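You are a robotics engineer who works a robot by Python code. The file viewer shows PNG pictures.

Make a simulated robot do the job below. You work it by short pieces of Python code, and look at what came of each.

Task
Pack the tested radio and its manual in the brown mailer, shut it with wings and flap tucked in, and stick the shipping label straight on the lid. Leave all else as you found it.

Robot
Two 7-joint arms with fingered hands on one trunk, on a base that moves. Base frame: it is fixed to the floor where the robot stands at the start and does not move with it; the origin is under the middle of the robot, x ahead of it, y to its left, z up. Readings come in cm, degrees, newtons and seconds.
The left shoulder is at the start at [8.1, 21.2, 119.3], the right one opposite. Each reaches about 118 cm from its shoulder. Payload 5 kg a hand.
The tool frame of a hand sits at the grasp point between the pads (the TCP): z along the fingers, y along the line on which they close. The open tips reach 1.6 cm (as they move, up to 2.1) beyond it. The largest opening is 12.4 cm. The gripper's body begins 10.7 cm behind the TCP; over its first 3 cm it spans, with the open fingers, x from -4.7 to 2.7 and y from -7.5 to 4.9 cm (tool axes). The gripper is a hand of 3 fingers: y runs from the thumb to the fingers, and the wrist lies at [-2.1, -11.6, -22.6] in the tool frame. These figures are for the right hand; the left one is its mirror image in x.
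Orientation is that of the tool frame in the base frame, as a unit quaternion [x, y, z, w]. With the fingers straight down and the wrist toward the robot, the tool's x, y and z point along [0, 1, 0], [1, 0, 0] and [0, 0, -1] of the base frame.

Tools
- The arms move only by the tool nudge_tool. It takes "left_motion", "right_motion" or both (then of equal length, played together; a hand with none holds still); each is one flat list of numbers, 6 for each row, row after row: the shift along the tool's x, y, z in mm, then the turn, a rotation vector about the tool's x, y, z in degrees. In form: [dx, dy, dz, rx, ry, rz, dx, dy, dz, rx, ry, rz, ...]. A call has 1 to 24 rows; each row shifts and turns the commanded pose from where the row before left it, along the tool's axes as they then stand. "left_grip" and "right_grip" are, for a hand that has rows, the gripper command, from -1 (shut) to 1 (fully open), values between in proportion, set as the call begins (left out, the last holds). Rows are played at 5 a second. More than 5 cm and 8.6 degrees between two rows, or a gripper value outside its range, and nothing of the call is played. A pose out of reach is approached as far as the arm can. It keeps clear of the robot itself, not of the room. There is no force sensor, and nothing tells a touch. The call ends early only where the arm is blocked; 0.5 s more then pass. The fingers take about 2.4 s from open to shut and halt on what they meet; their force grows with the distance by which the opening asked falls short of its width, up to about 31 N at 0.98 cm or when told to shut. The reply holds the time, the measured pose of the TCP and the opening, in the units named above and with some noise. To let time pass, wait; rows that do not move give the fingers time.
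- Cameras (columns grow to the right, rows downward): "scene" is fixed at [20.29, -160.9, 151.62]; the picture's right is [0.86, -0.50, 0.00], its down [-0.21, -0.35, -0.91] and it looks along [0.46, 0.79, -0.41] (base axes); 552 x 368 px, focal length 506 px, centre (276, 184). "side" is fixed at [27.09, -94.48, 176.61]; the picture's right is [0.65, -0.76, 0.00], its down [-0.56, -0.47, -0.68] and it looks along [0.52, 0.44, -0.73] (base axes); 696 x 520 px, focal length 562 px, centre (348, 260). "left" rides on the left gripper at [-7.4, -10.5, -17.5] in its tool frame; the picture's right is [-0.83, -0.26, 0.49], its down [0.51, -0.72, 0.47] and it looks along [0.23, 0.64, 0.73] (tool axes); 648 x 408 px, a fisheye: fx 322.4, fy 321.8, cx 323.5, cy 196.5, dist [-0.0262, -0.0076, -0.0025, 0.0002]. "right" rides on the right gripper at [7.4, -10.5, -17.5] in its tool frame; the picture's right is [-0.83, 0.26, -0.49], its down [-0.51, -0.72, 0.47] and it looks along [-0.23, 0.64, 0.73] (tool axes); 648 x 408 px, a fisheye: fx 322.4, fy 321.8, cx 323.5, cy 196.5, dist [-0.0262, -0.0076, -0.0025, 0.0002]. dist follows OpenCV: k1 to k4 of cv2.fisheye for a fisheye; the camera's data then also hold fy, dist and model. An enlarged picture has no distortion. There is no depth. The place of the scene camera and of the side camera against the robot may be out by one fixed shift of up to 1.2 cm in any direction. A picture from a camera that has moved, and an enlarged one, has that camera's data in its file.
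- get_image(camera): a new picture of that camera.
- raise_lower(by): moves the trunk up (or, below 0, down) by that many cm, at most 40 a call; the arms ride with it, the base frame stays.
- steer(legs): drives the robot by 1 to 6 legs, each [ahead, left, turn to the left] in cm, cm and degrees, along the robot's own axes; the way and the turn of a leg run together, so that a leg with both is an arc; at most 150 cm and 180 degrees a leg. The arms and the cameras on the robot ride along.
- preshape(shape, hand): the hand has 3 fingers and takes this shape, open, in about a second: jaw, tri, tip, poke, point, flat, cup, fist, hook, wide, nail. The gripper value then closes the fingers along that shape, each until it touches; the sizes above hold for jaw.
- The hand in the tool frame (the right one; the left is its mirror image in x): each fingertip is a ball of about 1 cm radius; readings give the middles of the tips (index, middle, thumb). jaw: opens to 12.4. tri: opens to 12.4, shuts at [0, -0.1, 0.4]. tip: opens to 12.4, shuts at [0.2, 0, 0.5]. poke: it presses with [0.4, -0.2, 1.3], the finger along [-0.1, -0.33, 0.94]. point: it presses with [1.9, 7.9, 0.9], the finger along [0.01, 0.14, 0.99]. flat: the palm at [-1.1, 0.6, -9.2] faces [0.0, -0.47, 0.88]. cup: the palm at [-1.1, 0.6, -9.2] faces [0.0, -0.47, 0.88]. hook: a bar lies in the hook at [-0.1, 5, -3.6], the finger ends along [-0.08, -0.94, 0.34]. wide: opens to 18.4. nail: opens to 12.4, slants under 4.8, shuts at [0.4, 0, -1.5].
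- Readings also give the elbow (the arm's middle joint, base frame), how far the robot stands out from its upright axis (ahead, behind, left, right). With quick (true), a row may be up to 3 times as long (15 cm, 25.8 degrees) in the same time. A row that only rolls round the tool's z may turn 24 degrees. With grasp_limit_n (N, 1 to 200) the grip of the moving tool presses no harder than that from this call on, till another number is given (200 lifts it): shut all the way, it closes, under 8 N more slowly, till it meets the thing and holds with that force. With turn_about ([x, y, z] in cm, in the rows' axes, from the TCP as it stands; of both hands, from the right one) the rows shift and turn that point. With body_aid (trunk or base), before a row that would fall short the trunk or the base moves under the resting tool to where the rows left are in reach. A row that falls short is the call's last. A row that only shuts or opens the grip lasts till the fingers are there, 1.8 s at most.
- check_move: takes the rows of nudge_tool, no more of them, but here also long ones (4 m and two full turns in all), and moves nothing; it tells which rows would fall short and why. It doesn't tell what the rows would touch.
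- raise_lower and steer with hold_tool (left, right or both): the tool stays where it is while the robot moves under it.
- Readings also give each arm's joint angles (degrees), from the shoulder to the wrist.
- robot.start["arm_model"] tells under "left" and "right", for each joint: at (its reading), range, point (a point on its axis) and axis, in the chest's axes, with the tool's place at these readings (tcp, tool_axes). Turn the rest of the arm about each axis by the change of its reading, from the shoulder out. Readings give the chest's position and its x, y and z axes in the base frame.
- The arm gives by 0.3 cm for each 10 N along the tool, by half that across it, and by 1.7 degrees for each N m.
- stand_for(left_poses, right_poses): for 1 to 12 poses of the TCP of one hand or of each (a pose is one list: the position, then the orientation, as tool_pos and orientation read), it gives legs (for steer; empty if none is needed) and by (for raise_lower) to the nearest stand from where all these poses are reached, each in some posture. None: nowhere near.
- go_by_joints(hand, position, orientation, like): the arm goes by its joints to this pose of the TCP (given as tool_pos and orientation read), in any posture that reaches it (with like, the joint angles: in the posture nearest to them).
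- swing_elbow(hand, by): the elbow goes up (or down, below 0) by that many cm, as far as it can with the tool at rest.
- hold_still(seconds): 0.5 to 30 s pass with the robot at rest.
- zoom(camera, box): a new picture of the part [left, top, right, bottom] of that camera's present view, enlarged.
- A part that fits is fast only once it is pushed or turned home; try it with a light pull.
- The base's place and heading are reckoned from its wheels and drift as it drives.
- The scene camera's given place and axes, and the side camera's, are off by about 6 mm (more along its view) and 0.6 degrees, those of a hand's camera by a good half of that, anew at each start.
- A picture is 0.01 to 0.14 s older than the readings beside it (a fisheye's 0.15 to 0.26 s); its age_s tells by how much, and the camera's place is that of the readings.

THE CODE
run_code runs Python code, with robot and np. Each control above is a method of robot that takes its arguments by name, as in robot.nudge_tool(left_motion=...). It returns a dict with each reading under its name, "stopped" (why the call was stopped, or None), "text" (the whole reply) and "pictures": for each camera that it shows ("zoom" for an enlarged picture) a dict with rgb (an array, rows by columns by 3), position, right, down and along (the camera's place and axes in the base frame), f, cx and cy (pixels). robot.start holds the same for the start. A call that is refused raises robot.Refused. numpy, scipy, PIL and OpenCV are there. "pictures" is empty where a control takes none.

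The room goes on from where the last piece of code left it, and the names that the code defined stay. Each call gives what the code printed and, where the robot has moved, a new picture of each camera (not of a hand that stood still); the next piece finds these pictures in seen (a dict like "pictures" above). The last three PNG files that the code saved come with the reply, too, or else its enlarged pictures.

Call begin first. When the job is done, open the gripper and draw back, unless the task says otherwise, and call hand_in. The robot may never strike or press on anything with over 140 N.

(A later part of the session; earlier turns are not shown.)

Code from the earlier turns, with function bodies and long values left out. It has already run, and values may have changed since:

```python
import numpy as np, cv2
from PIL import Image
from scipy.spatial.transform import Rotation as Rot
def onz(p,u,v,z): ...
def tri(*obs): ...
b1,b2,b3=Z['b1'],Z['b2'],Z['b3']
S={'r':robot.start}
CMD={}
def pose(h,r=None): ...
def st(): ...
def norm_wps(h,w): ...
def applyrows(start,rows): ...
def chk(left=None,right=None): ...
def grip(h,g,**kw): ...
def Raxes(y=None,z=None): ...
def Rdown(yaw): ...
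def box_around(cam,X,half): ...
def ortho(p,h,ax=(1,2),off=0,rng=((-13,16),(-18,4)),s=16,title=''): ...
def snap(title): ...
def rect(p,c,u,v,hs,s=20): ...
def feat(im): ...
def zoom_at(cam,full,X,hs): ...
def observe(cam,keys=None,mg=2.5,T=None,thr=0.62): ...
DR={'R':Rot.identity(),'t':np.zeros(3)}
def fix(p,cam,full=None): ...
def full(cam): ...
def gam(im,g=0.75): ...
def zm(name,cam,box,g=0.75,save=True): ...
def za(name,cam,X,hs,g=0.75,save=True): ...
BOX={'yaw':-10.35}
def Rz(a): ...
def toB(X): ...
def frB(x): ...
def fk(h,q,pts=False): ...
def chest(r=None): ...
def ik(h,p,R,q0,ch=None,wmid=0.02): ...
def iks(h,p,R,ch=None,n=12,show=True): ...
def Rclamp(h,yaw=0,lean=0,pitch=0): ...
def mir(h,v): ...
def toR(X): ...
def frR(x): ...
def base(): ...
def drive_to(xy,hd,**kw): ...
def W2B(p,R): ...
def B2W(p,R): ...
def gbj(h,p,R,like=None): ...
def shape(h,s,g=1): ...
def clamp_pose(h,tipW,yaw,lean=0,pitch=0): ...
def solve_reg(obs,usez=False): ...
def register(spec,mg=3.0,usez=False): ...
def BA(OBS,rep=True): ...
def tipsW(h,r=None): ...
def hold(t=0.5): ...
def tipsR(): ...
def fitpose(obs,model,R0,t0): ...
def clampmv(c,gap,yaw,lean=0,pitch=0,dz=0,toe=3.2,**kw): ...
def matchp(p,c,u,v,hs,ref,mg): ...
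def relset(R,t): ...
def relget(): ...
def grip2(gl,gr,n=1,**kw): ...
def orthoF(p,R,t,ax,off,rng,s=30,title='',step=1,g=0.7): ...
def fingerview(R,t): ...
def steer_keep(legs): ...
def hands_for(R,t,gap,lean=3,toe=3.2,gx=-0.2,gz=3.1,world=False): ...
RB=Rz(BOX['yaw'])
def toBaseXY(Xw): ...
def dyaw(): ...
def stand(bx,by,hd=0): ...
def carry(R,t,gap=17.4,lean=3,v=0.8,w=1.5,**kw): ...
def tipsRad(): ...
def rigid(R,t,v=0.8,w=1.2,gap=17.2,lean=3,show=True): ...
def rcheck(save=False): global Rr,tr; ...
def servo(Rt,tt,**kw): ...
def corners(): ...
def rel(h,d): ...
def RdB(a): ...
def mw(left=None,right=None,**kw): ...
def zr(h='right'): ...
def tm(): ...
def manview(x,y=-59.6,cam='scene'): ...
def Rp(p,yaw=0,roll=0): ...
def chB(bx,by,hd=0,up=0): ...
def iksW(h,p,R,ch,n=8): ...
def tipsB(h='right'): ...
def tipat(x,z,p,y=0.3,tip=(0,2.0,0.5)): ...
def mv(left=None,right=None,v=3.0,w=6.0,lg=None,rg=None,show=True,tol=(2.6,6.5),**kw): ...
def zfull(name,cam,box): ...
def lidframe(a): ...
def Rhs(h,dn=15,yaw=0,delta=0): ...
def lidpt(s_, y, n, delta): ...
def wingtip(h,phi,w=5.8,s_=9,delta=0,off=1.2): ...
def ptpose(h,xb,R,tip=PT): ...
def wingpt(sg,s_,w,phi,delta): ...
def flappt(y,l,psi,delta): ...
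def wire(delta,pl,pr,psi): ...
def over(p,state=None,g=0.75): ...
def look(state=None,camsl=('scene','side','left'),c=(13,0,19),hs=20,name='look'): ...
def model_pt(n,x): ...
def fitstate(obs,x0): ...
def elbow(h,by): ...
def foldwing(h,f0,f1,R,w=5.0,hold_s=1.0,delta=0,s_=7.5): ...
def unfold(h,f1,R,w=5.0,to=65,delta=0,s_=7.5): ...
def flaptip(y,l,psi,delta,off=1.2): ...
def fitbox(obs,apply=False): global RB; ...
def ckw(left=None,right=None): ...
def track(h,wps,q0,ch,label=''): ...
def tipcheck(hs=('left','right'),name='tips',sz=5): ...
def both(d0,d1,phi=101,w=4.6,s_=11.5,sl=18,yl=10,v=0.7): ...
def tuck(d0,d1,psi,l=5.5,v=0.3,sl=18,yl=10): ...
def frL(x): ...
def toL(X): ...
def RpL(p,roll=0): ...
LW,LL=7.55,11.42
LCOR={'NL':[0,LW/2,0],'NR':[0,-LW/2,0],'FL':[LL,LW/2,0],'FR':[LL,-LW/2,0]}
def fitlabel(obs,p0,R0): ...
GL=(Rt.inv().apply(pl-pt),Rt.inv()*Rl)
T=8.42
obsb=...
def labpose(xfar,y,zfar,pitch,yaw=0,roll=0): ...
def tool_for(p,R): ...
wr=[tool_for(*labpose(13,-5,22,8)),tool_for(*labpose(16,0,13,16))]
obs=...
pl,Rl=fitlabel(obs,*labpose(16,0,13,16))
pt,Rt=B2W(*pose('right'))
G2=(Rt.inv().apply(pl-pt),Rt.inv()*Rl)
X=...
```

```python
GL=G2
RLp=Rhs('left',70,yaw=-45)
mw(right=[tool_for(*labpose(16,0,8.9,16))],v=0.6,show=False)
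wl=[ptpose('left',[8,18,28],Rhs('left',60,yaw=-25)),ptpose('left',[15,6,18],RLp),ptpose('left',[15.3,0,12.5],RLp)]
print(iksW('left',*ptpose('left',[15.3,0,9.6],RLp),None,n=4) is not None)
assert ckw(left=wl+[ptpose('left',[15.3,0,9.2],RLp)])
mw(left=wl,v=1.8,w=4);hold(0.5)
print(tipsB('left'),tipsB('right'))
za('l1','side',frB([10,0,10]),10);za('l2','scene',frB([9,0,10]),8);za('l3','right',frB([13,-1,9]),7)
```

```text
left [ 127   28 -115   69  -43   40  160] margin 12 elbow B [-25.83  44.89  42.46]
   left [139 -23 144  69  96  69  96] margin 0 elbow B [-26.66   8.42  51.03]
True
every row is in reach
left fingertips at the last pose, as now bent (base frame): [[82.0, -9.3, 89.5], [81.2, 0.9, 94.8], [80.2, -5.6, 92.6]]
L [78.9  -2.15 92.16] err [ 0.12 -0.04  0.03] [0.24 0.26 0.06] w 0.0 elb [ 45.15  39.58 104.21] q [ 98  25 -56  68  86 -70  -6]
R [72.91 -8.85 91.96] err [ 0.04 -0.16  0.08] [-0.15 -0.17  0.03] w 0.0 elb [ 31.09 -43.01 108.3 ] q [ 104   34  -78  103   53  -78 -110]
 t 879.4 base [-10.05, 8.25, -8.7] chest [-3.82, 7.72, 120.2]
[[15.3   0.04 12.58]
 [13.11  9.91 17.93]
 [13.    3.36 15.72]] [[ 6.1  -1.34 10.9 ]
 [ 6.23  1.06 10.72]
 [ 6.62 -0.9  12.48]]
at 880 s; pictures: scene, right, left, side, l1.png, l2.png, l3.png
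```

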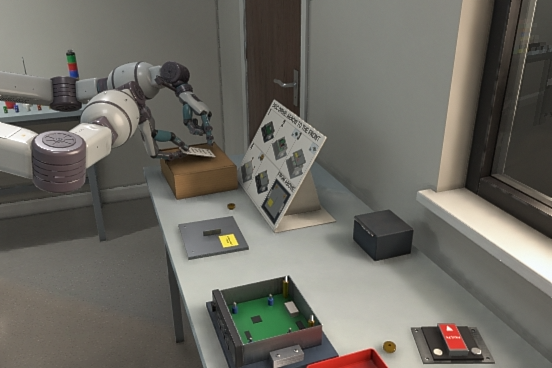

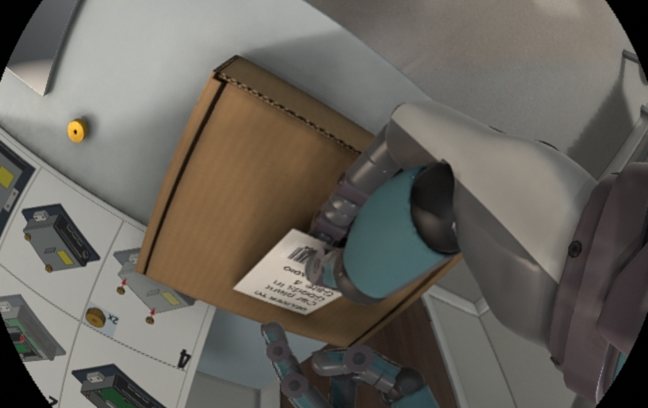

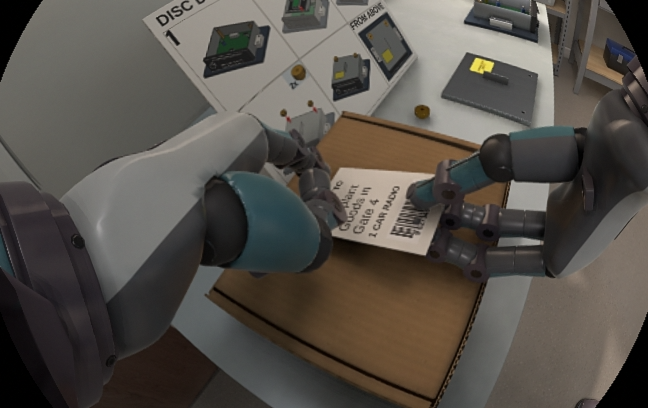

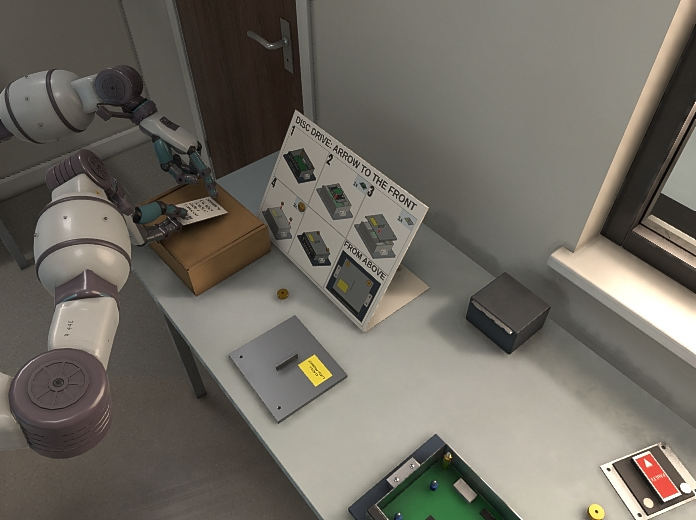

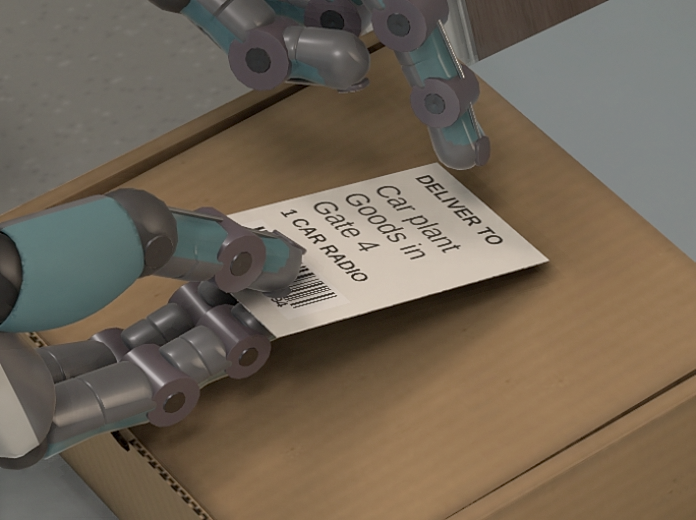

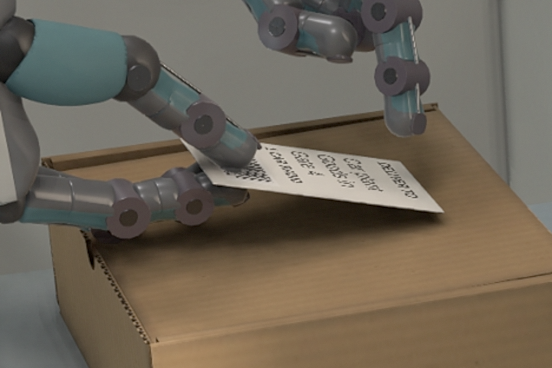

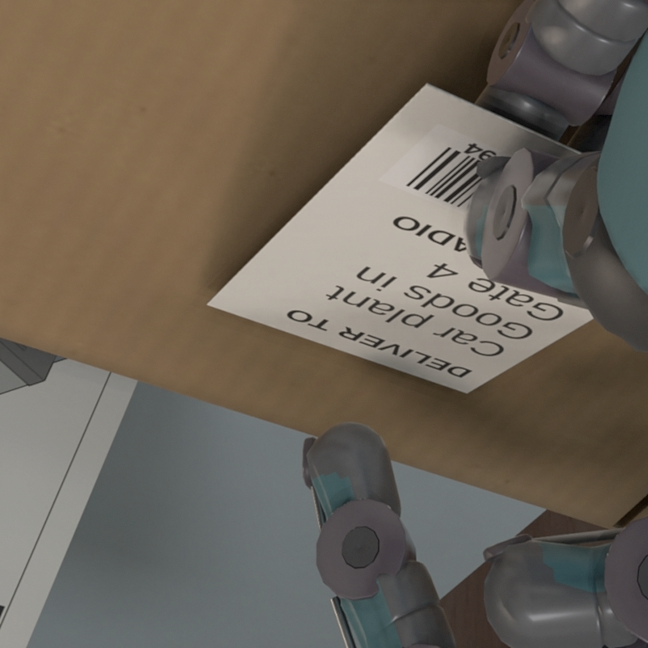

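```python
obs=[('NR',l1,277,337),('FL',l1,438,163),('FR',l1,549,261),('NR',l2,213,184),('FL',l2,399,161),('FR',l2,444,212),('NR',l3,427,84),('FL',l3,468,393),('FR',l3,207,304)]
pl,Rl=fitlabel(obs,*labpose(16,0,8.9,16))
print({k:toB(pl+Rl.apply(v)) for k,v in LCOR.items()})
X,e=tri((l1,461,146),(l2,405,115),(l3,349,462));print('left tip seen',toB(X),e,'model',tipsB('left')[0])
def corner_in_hand():
    p=robot.zoom(camera='right',box=[214,268,254,308])['pictures']['zoom'];return p['rgb']
ims=[corner_in_hand()]
for z in (8.6,8.35):
    mw(right=[tool_for(*labpose(16,0,z,16))],v=0.15,show=False);hold(0.5);print(z,toB(B2W(*pose('right'))[0]));ims.append(corner_in_hand())
Image.fromarray(np.hstack([gam(cv2.resize(i,(400,400)),.7) for i in ims])).save('c.png')
za('l1','side',frB([12,0,9]),8);za('l2','scene',frB([9,0,10]),8)
```

```text
label near-edge centre B [ 4.99 -0.02 11.98] yaw,pitch,roll vs box [ 0.71 16.18  0.28] res [0.11 0.12 0.08 0.09 0.11 0.11 0.19 0.17 0.17]
{'NL': array([ 4.95,  3.76, 12.  ]), 'NR': array([ 5.03, -3.79, 11.97]), 'FL': array([15.91,  3.89,  8.82]), 'FR': array([16.  , -3.66,  8.78])}
left tip seen [15.36  0.21 12.41] [0.09 0.22 0.21] model [15.3   0.04 12.58]
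8.6 [ 5.97 -0.56 11.53]
8.35 [ 6.04 -0.55 11.36]
at 882 s; pictures: scene, right, side, c.png, l1.png, l2.png
```

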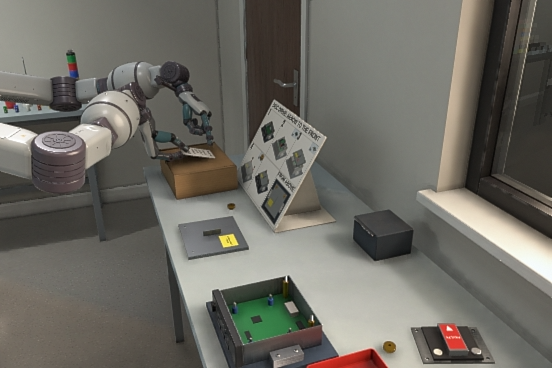

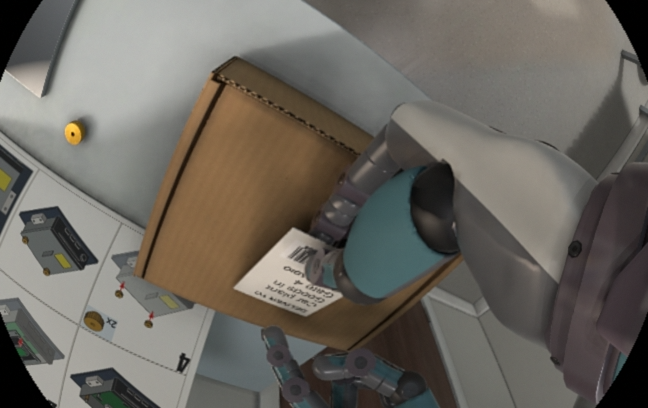

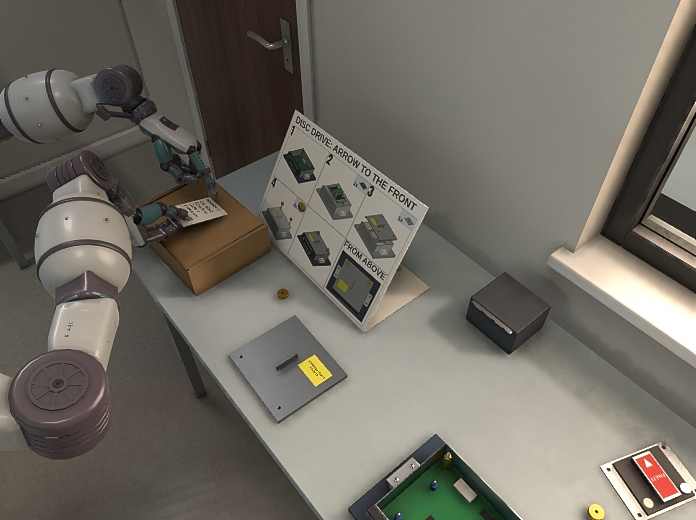

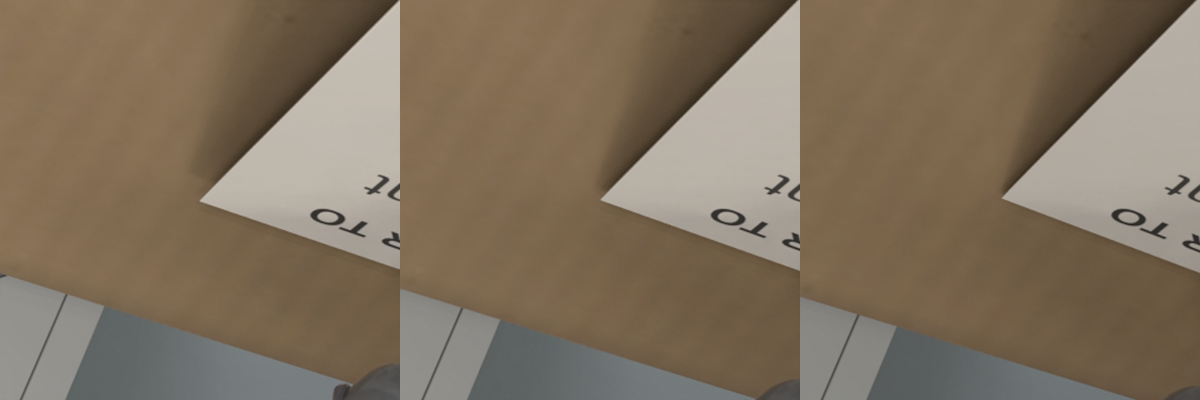

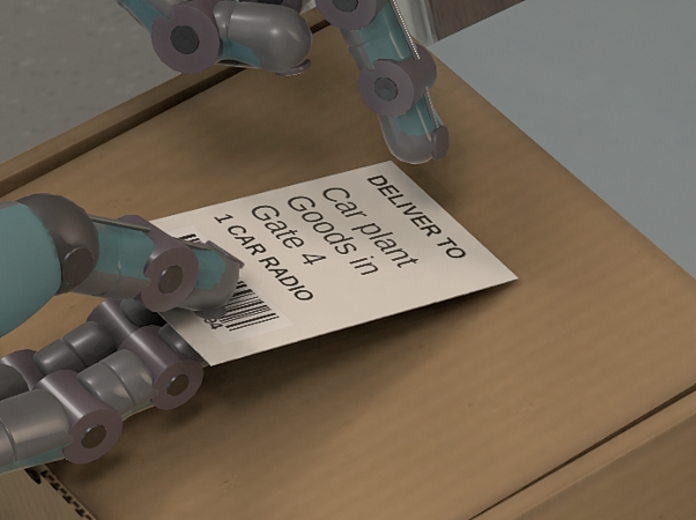

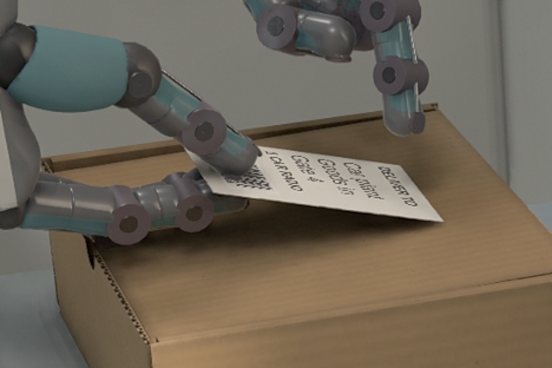

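```python
obs=[('NR',l1,210,365),('FL',l1,392,161),('FR',l1,518,279),('NR',l2,213,193),('FL',l2,399,164),('FR',l2,443,221)]
pl,Rl=fitlabel(obs,*labpose(16,0,8.35,16))
print({k:toB(pl+Rl.apply(v)) for k,v in LCOR.items()})
mw(left=[ptpose('left',[15.15,-0.1,10.2],RLp)],v=0.5,show=False)
mw(left=[ptpose('left',[15.15,-0.1,9.6],RLp)],v=0.12);hold(0.5)
print(tipsB('left')[0],S['r']['left_fingertips'])
za('l1','side',frB([12,0,9]),8);za('l2','scene',frB([10,0,10]),7);za('l3','right',frB([13,-1,9]),7)
```

```text
label near-edge centre B [ 4.96 -0.26 11.91] yaw,pitch,roll vs box [ 1.   16.45  2.49] res [0.05 0.06 0.   0.05 0.05 0.04]
{'NL': array([ 4.94,  3.51, 12.06]), 'NR': array([ 4.98, -4.03, 11.75]), 'FL': array([15.89,  3.7 ,  8.83]), 'FR': array([15.93, -3.84,  8.51])}
L [78.52 -2.05 89.31] err [-0.1   0.14  0.08] [0.06 0.08 0.1 ] w 0.0 elb [ 45.07  39.73 103.12] q [ 96  25 -57  68  85 -68  -7]
R [72.91 -8.66 91.55] err [0.04 0.03 0.22] [0.17 0.25 0.35] w 0.0 elb [ 31.06 -43.   108.11] q [ 104   34  -78  103   53  -77 -110]
 t 884.8 base [-10.05, 8.25, -8.7] chest [-3.84, 7.75, 120.4]
[14.89  0.07  9.72] [[-1.89, 7.67, -0.02], [1.41, -0.88, -6.86], [-2.28, 3.68, -3.19]]
at 885 s; pictures: scene, left, side, l1.png, l2.png, l3.png
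```

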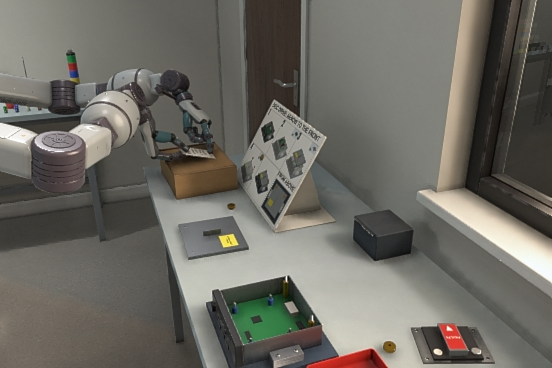

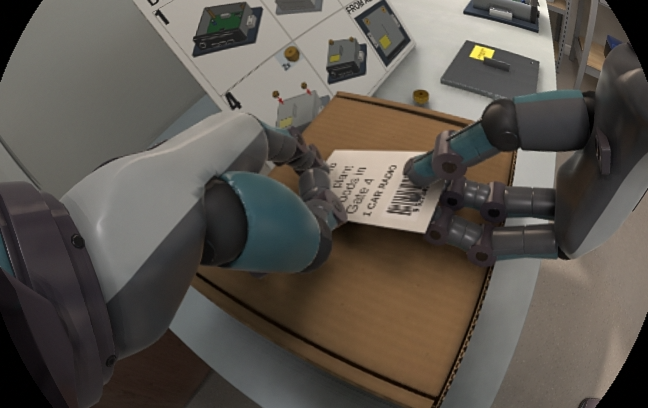

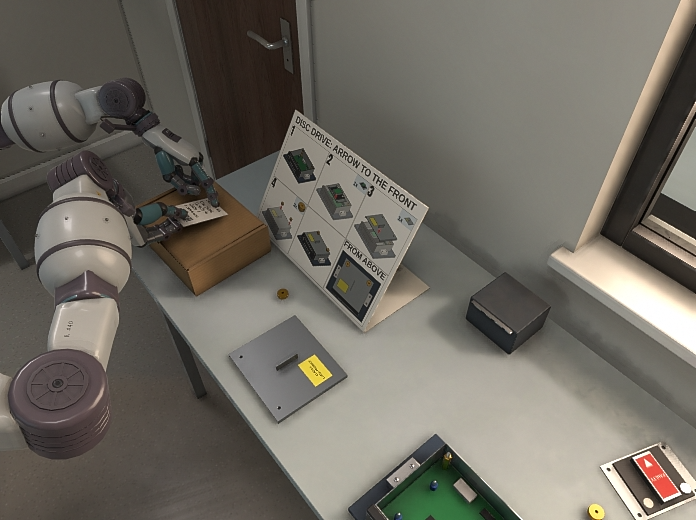

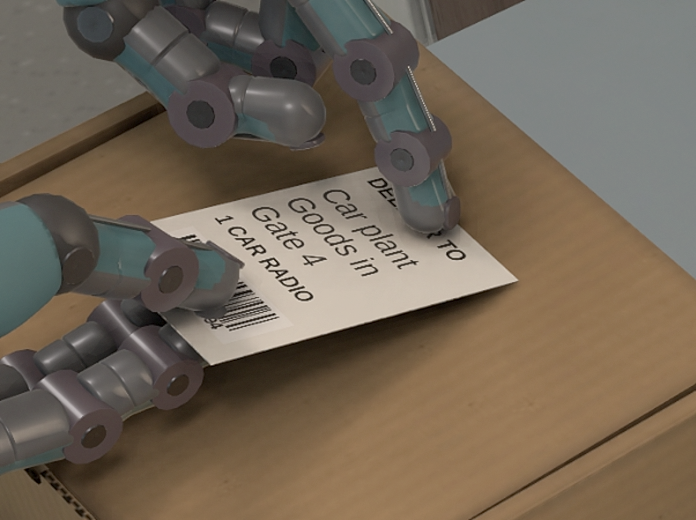

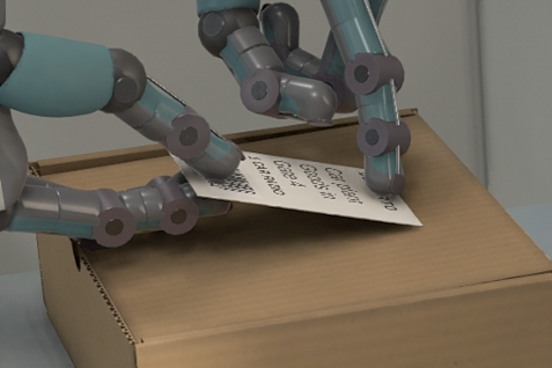

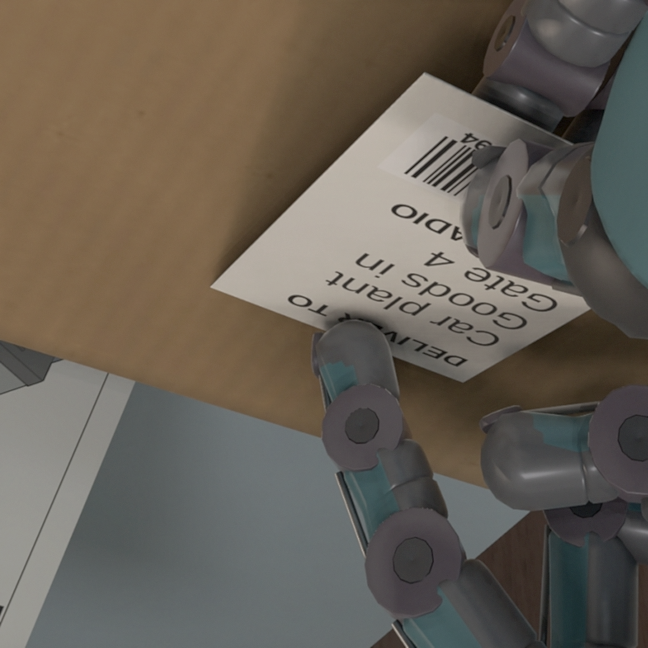

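```python
def ang(p,a,b,z):
    A=toB(onz(p,*a,80.2+z));B_=toB(onz(p,*b,80.2+z));d=B_-A;return round(float(np.degrees(np.arctan2(-d[0],d[1]))),2),A[:2],B_[:2]
print('right cam label',ang(l3,(211,287),(463,381),8.4),'lid',ang(l3,(0,338),(480,485),8.4))
print('side cam label',ang(l1,(518,281),(460,228),8.4),'lid',ang(l1,(695,277),(432,52),8.4))
za('l4','left',frB([9,0,10]),9)
Image.fromarray(orthoF(l3,RB,BOX['o'],(0,1),8.4,((8,22),(-7,7)),s=45)).save('o.png')
```

```text
right cam label (-1.84, array([15.56, -3.81]), array([15.81,  3.91])) lid (-0.06, array([19.83, -7.69]), array([19.85,  7.03]))
side cam label (-0.49, array([15.93, -3.81]), array([15.96, -0.31])) lid (0.12, array([20.38, -7.58]), array([20.34,  8.12]))
at 885 s; pictures: l4.png, o.png
```

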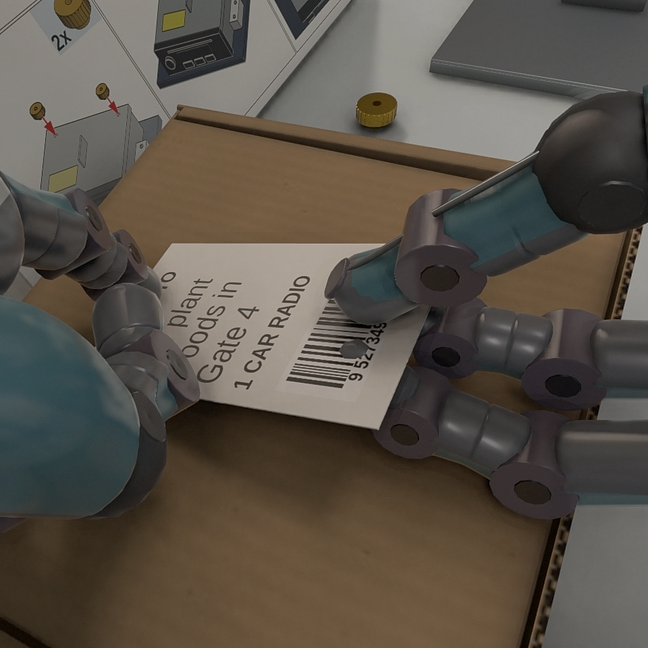

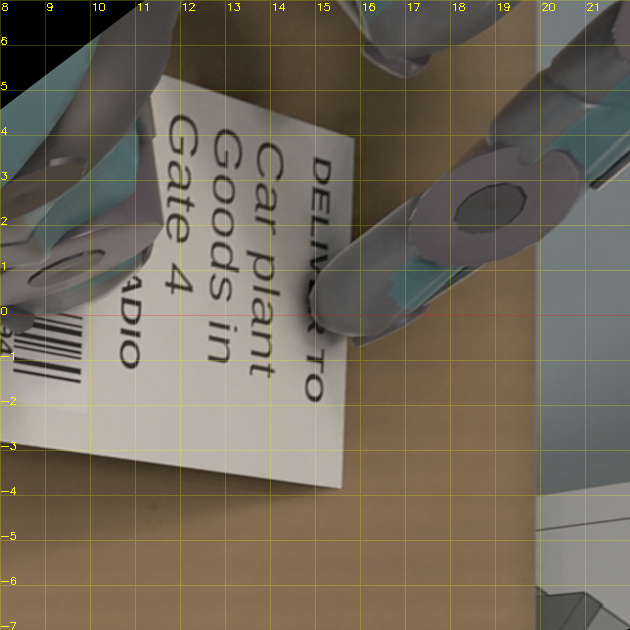

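```python
grip('right',-0.86);hold(0.7)
mw(left=[ptpose('left',[15.15,-0.1,9.42],RLp)],v=0.1);hold(0.5)
print(tipsB('left')[0],S['r']['left_fingertips'],tipsB('right'))
za('l1','side',frB([10,0,9]),8);za('l2','scene',frB([8,0,10]),7);za('l3','left',frB([9,0,10]),9)
```

```text
right w 0.62 [[0.86, 1.14, 0.35], [-1.55, 1.22, 0.58], [-0.01, -1.29, 0.27]] None
L [78.57 -2.05 88.93] err [-0.05  0.14 -0.12] [ 0.15  0.11 -0.03] w 0.01 elb [ 45.05  39.66 102.79] q [ 96  25 -57  67  85 -67  -7]
R [72.96 -9.02 91.97] err [ 0.09 -0.33  0.64] [0.71 0.23 0.12] w 0.6 elb [ 31.04 -42.87 108.12] q [ 104   34  -78  102   54  -77 -110]
 t 889.0 base [-10.05, 8.25, -8.7] chest [-3.87, 7.73, 120.41]
[15.1  -0.02  9.38] [[-1.85, 7.87, 0.01], [1.41, -0.88, -6.86], [-2.28, 3.68, -3.19]] [[ 5.99 -1.52 10.47]
 [ 6.21  0.91 10.41]
 [ 6.95 -1.07 12.86]]
at 889 s; pictures: scene, right, left, side, l1.png, l2.png, l3.png
```

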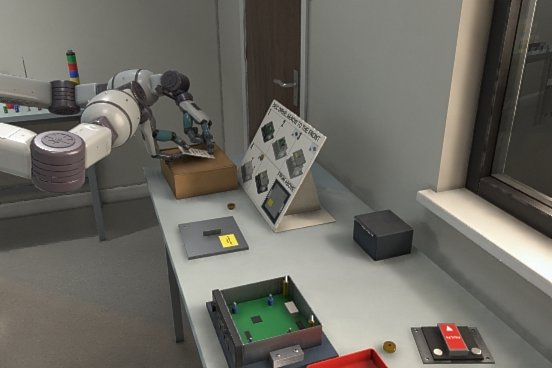

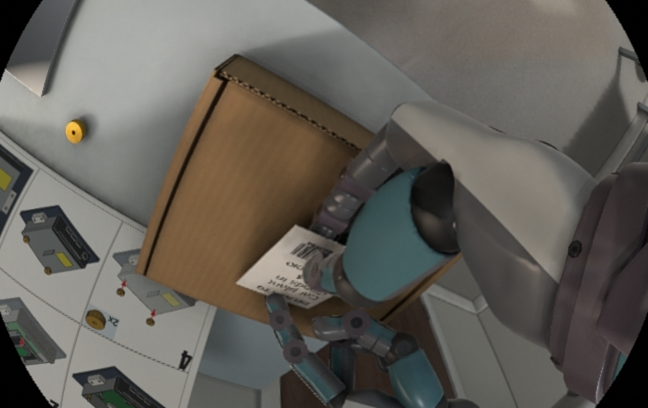

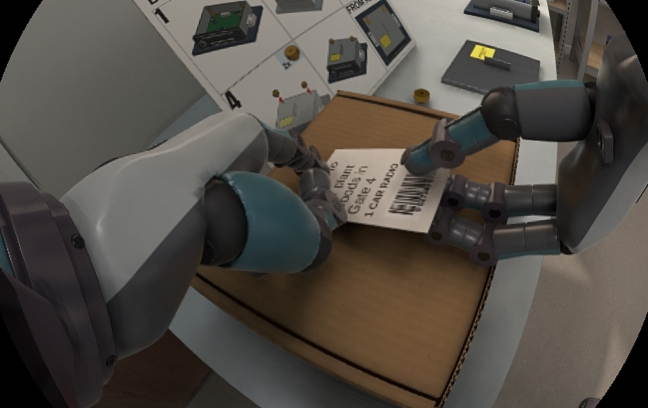

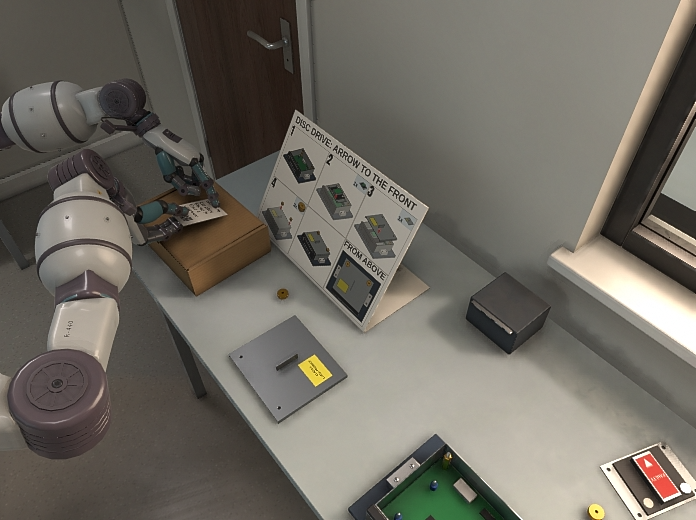

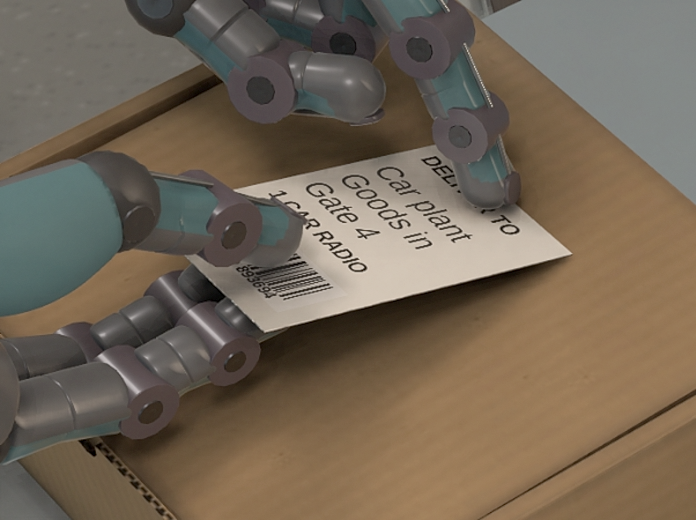

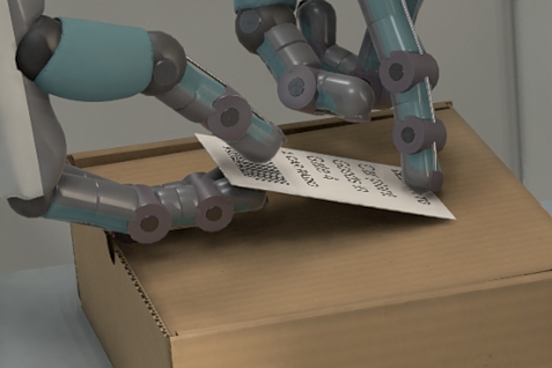

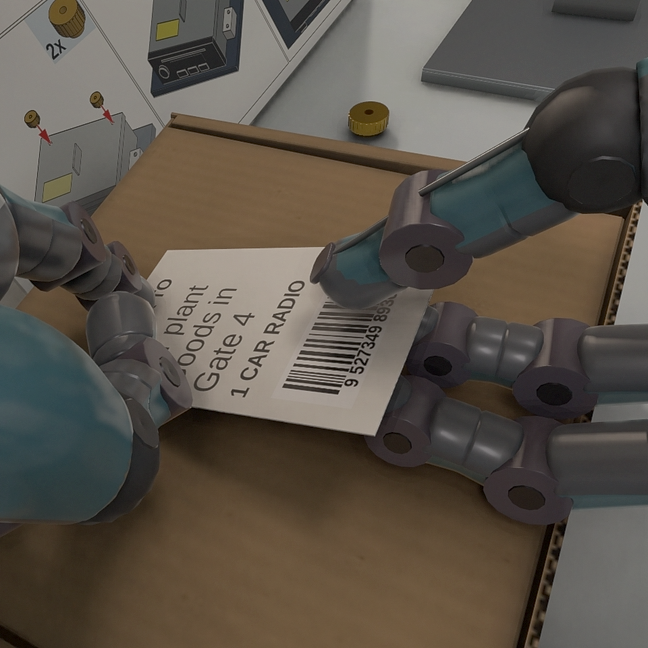

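```python
p0,R0=B2W(*CMD['right'])
mw(right=[(p0+[0,0,0.85],R0)],v=0.3)
mw(right=[(p0+RB.apply([-1.2,0,0.9]),R0)],v=0.3);hold(0.5)
print(tipsB('left')[0],tipsB('right'))
za('l1','side',frB([10,0,9]),8);za('l2','scene',frB([8,0,10]),7);za('l3','left',frB([9,0,10]),9)
```

```text
L [78.61 -2.02 88.91] err [-0.01  0.17 -0.14] [ 0.15  0.11 -0.03] w 11.92 elb [ 45.05  39.66 102.79] q [ 96  25 -57  67  85 -67  -7]
R [72.84 -8.88 92.24] err [-0.03 -0.19  0.06] [ 0.19 -0.08 -0.03] w 0.74 elb [ 30.99 -42.91 108.22] q [ 104   34  -78  103   53  -77 -110]
 t 890.6 base [-10.06, 8.25, -8.7] chest [-3.8, 7.74, 120.4]
L [78.61 -2.05 88.89] err [-0.01  0.14 -0.16] [ 0.15  0.11 -0.03] w 0.0 elb [ 45.05  39.66 102.79] q [ 96  25 -57  67  85 -67  -7]
R [71.68 -8.62 92.31] err [ 0.   -0.09  0.08] [ 0.07 -0.19 -0.02] w 0.62 elb [ 30.73 -43.37 108.23] q [ 104   34  -78  105   53  -78 -108]
 t 892.1 base [-10.06, 8.25, -8.7] chest [-3.79, 7.73, 120.4]
[14.96  0.1   9.29] [[ 4.7  -1.35 10.82]
 [ 4.85  1.04 10.82]
 [ 5.65 -0.88 13.2 ]]
at 893 s; pictures: scene, right, left, side, l1.png, l2.png, l3.png
```

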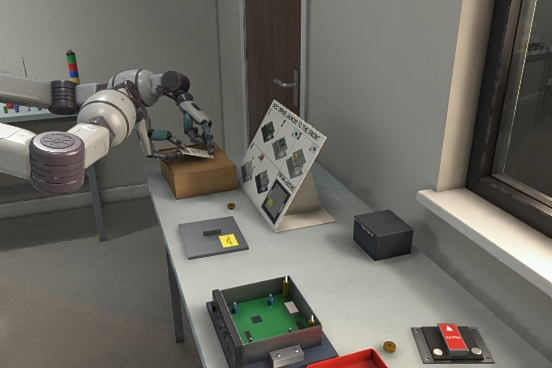

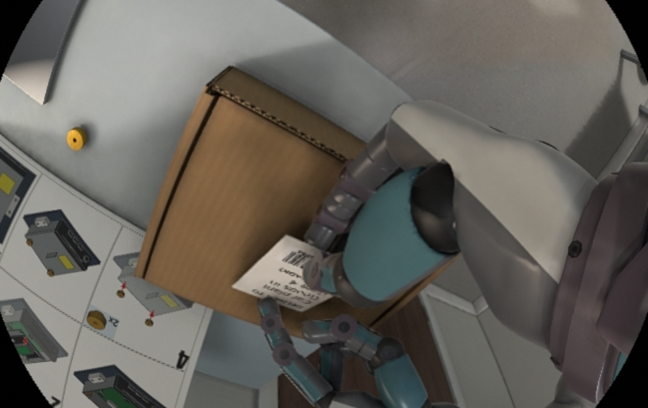

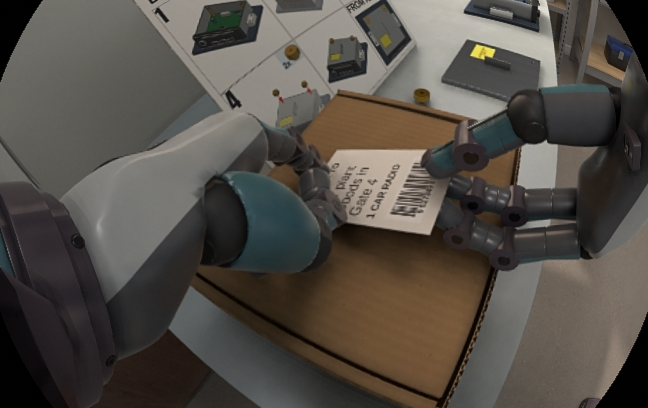

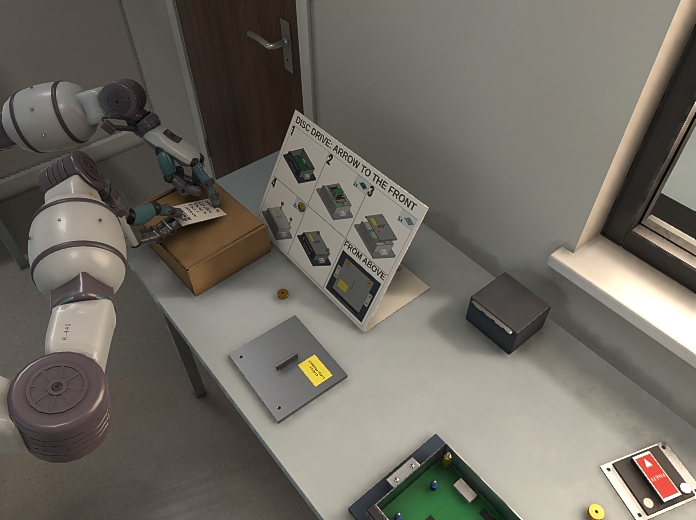

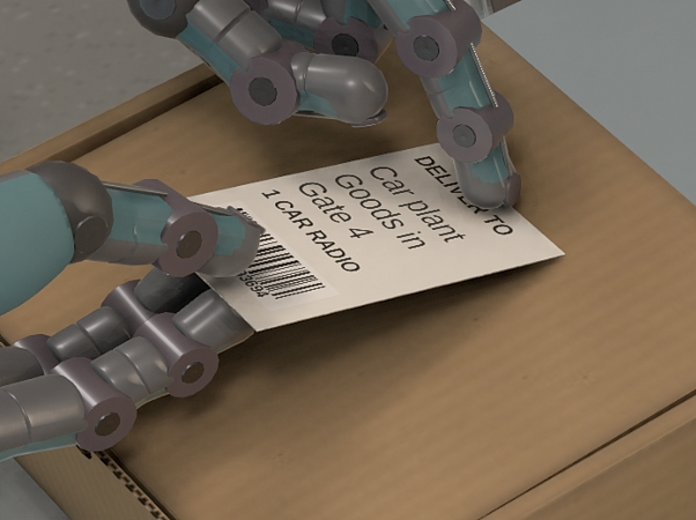

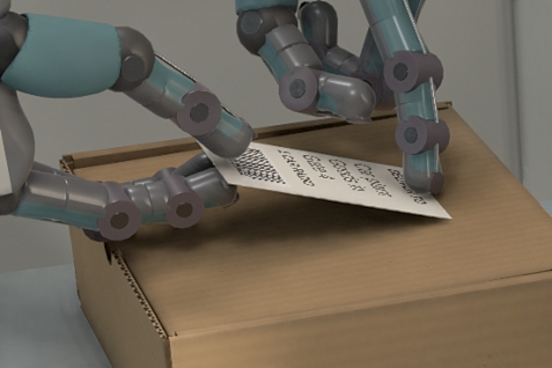

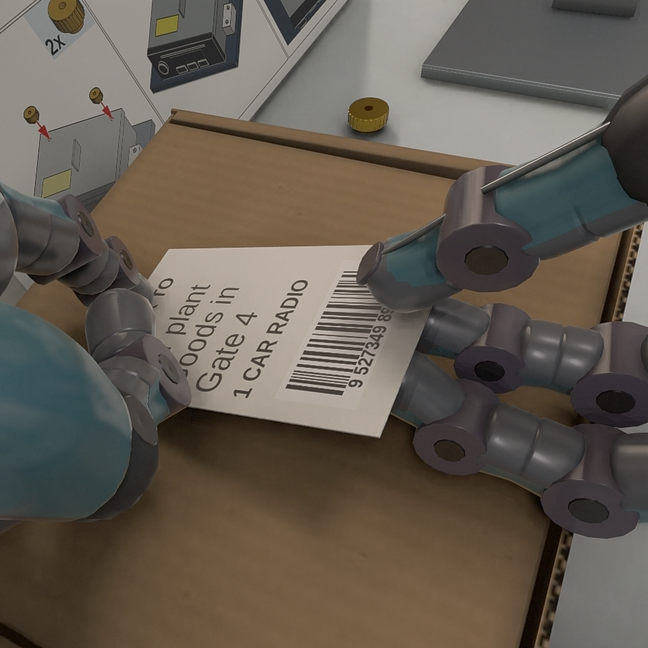

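```python
obs=[('FR',l1,565,255),('FR',l2,452,218),('FR',l3,169,249),('NR',l1,256,331),('NR',l2,226,185),('NL',l3,380,437)]
pl,Rl=fitlabel(obs,*labpose(16,0,8.35,16))
if abs((RB.inv()*Rl).as_euler('ZYX',degrees=True)[0])<2:
    mw(right=[(p0+RB.apply([-2.6,0,1.0]),R0),(p0+RB.apply([-3.6,0,1.1]),R0)],left=[ptpose('left',[15.15,-0.1,9.36],RLp),ptpose('left',[15.15,-0.1,9.3],RLp)],v=0.2);hold(1)
    print(tipsB('left')[0],tipsB('right'))
    za('l1','side',frB([10,0,9]),9);za('l2','scene',frB([8,0,10]),8);za('l3','left',frB([9,0,9]),10)
```

```text
label near-edge centre B [ 4.78  0.   11.9 ] yaw,pitch,roll vs box [ 0.47 17.9  -0.25] res [0.01 0.04 0.03 0.07 0.06 0.  ]
L [78.49 -2.13 88.86] err [-0.13  0.06 -0.07] [ 0.25  0.14 -0.04] w 11.88 elb [ 44.63  39.47 102.91] q [ 96  25 -57  68  85 -68  -7]
R [69.19 -8.37 92.45] err [-0.11 -0.16  0.02] [ 0.11 -0.21  0.21] w 0.62 elb [ 30.14 -44.08 108.55] q [ 104   36  -79  109   52  -79 -106]
 t 896.5 base [-10.05, 8.25, -8.7] chest [-3.88, 7.72, 120.24]
[14.93 -0.04  9.35] [[ 2.21 -1.39 10.73]
 [ 2.25  1.   10.98]
 [ 3.33 -0.87 13.46]]
at 898 s; pictures: scene, right, side, l1.png, l2.png, l3.png
```

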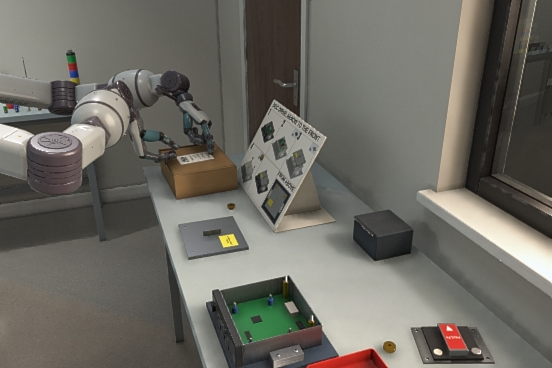

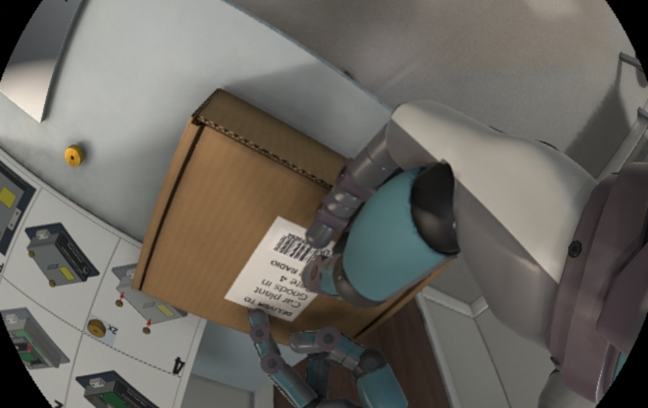

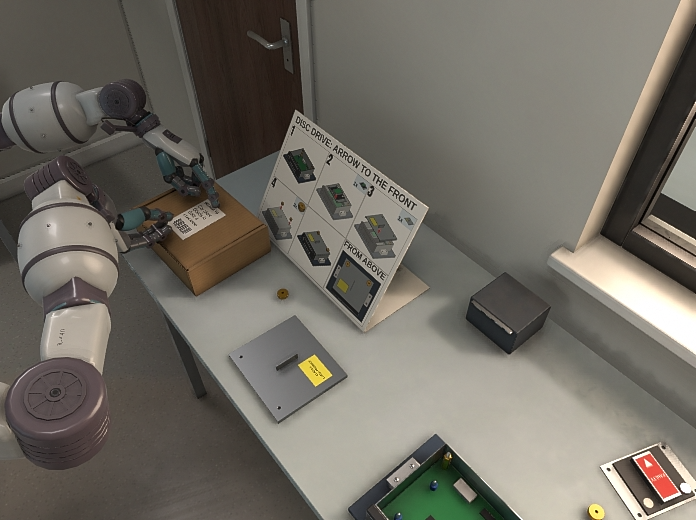

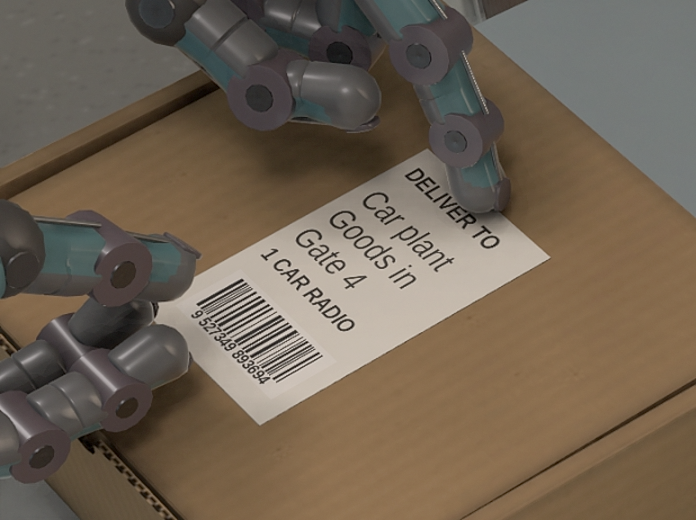

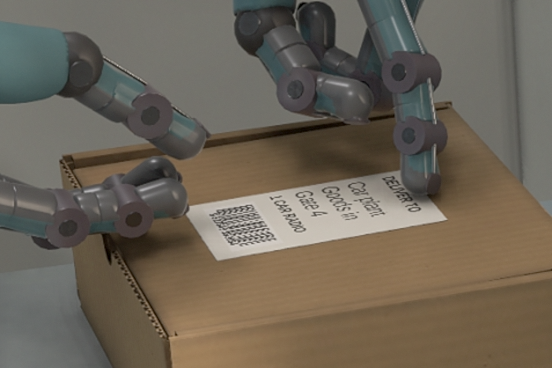

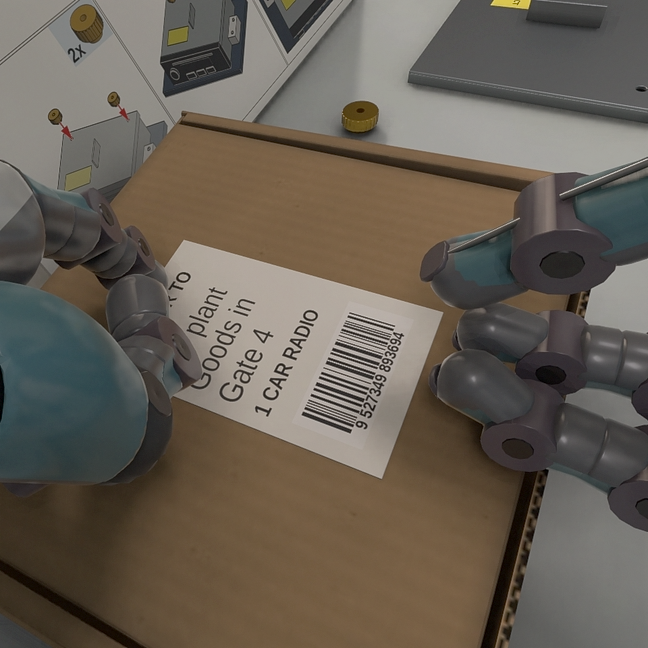

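```python
obs=[('FR',l1,550,258),('FR',l2,447,219),('FR',l3,184,240),('NR',l1,260,425),('NR',l2,217,261),('NR',l3,442,312),('NL',l3,382,477),('FL',l1,429,148)]
pl,Rl=fitlabel(obs,*labpose(16,0,8.35,0))
print({k:toB(pl+Rl.apply(v)) for k,v in LCOR.items()})
wr=[(p0+RB.apply([-5,0,3]),R0),(p0+RB.apply([-8,-14,12]),R0)]
assert ckw(right=wr);mw(right=wr,v=1.5)
za('l1','side',frB([10,0,8]),15,save=False);za('l3','left',frB([9,0,9]),16,save=False)
Image.fromarray(np.hstack([orthoF(p,RB,BOX['o'],(0,1),8.3,((-2,22),(-14,14)),s=28,step=2) for p in (l1,l3)])).save('o.png')
```

```text
label near-edge centre B [4.02 0.14 8.04] yaw,pitch,roll vs box [ 0.25 -1.49  0.19] res [0.03 0.06 0.13 0.1  0.04 0.05 0.09 0.08]
{'NL': array([4.  , 3.91, 8.05]), 'NR': array([ 4.04, -3.64,  8.03]), 'FL': array([15.42,  3.96,  8.35]), 'FR': array([15.45, -3.59,  8.33])}
every row is in reach
right fingertips at the last pose, as now bent (base frame): [[62.9, -22.2, 101.8], [63.2, -20.0, 102.1], [64.0, -22.0, 104.6]]
L [78.47 -2.15 88.91] err [-0.15  0.04 -0.02] [ 0.25  0.14 -0.04] w 11.88 elb [ 44.69  39.46 103.24] q [ 96  25 -57  68  85 -67  -7]
R [ 63.11 -21.52 103.39] err [ 0.05 -0.02  0.06] [ 0.17 -0.03  0.15] w 0.65 elb [ 19.94 -54.15 114.18] q [ 109   53  -72  119   65  -82 -114]
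 t 900.8 base [-10.05, 8.25, -8.7] chest [-3.89, 7.68, 120.39]
at 901 s; pictures: scene, right, side, o.png
```

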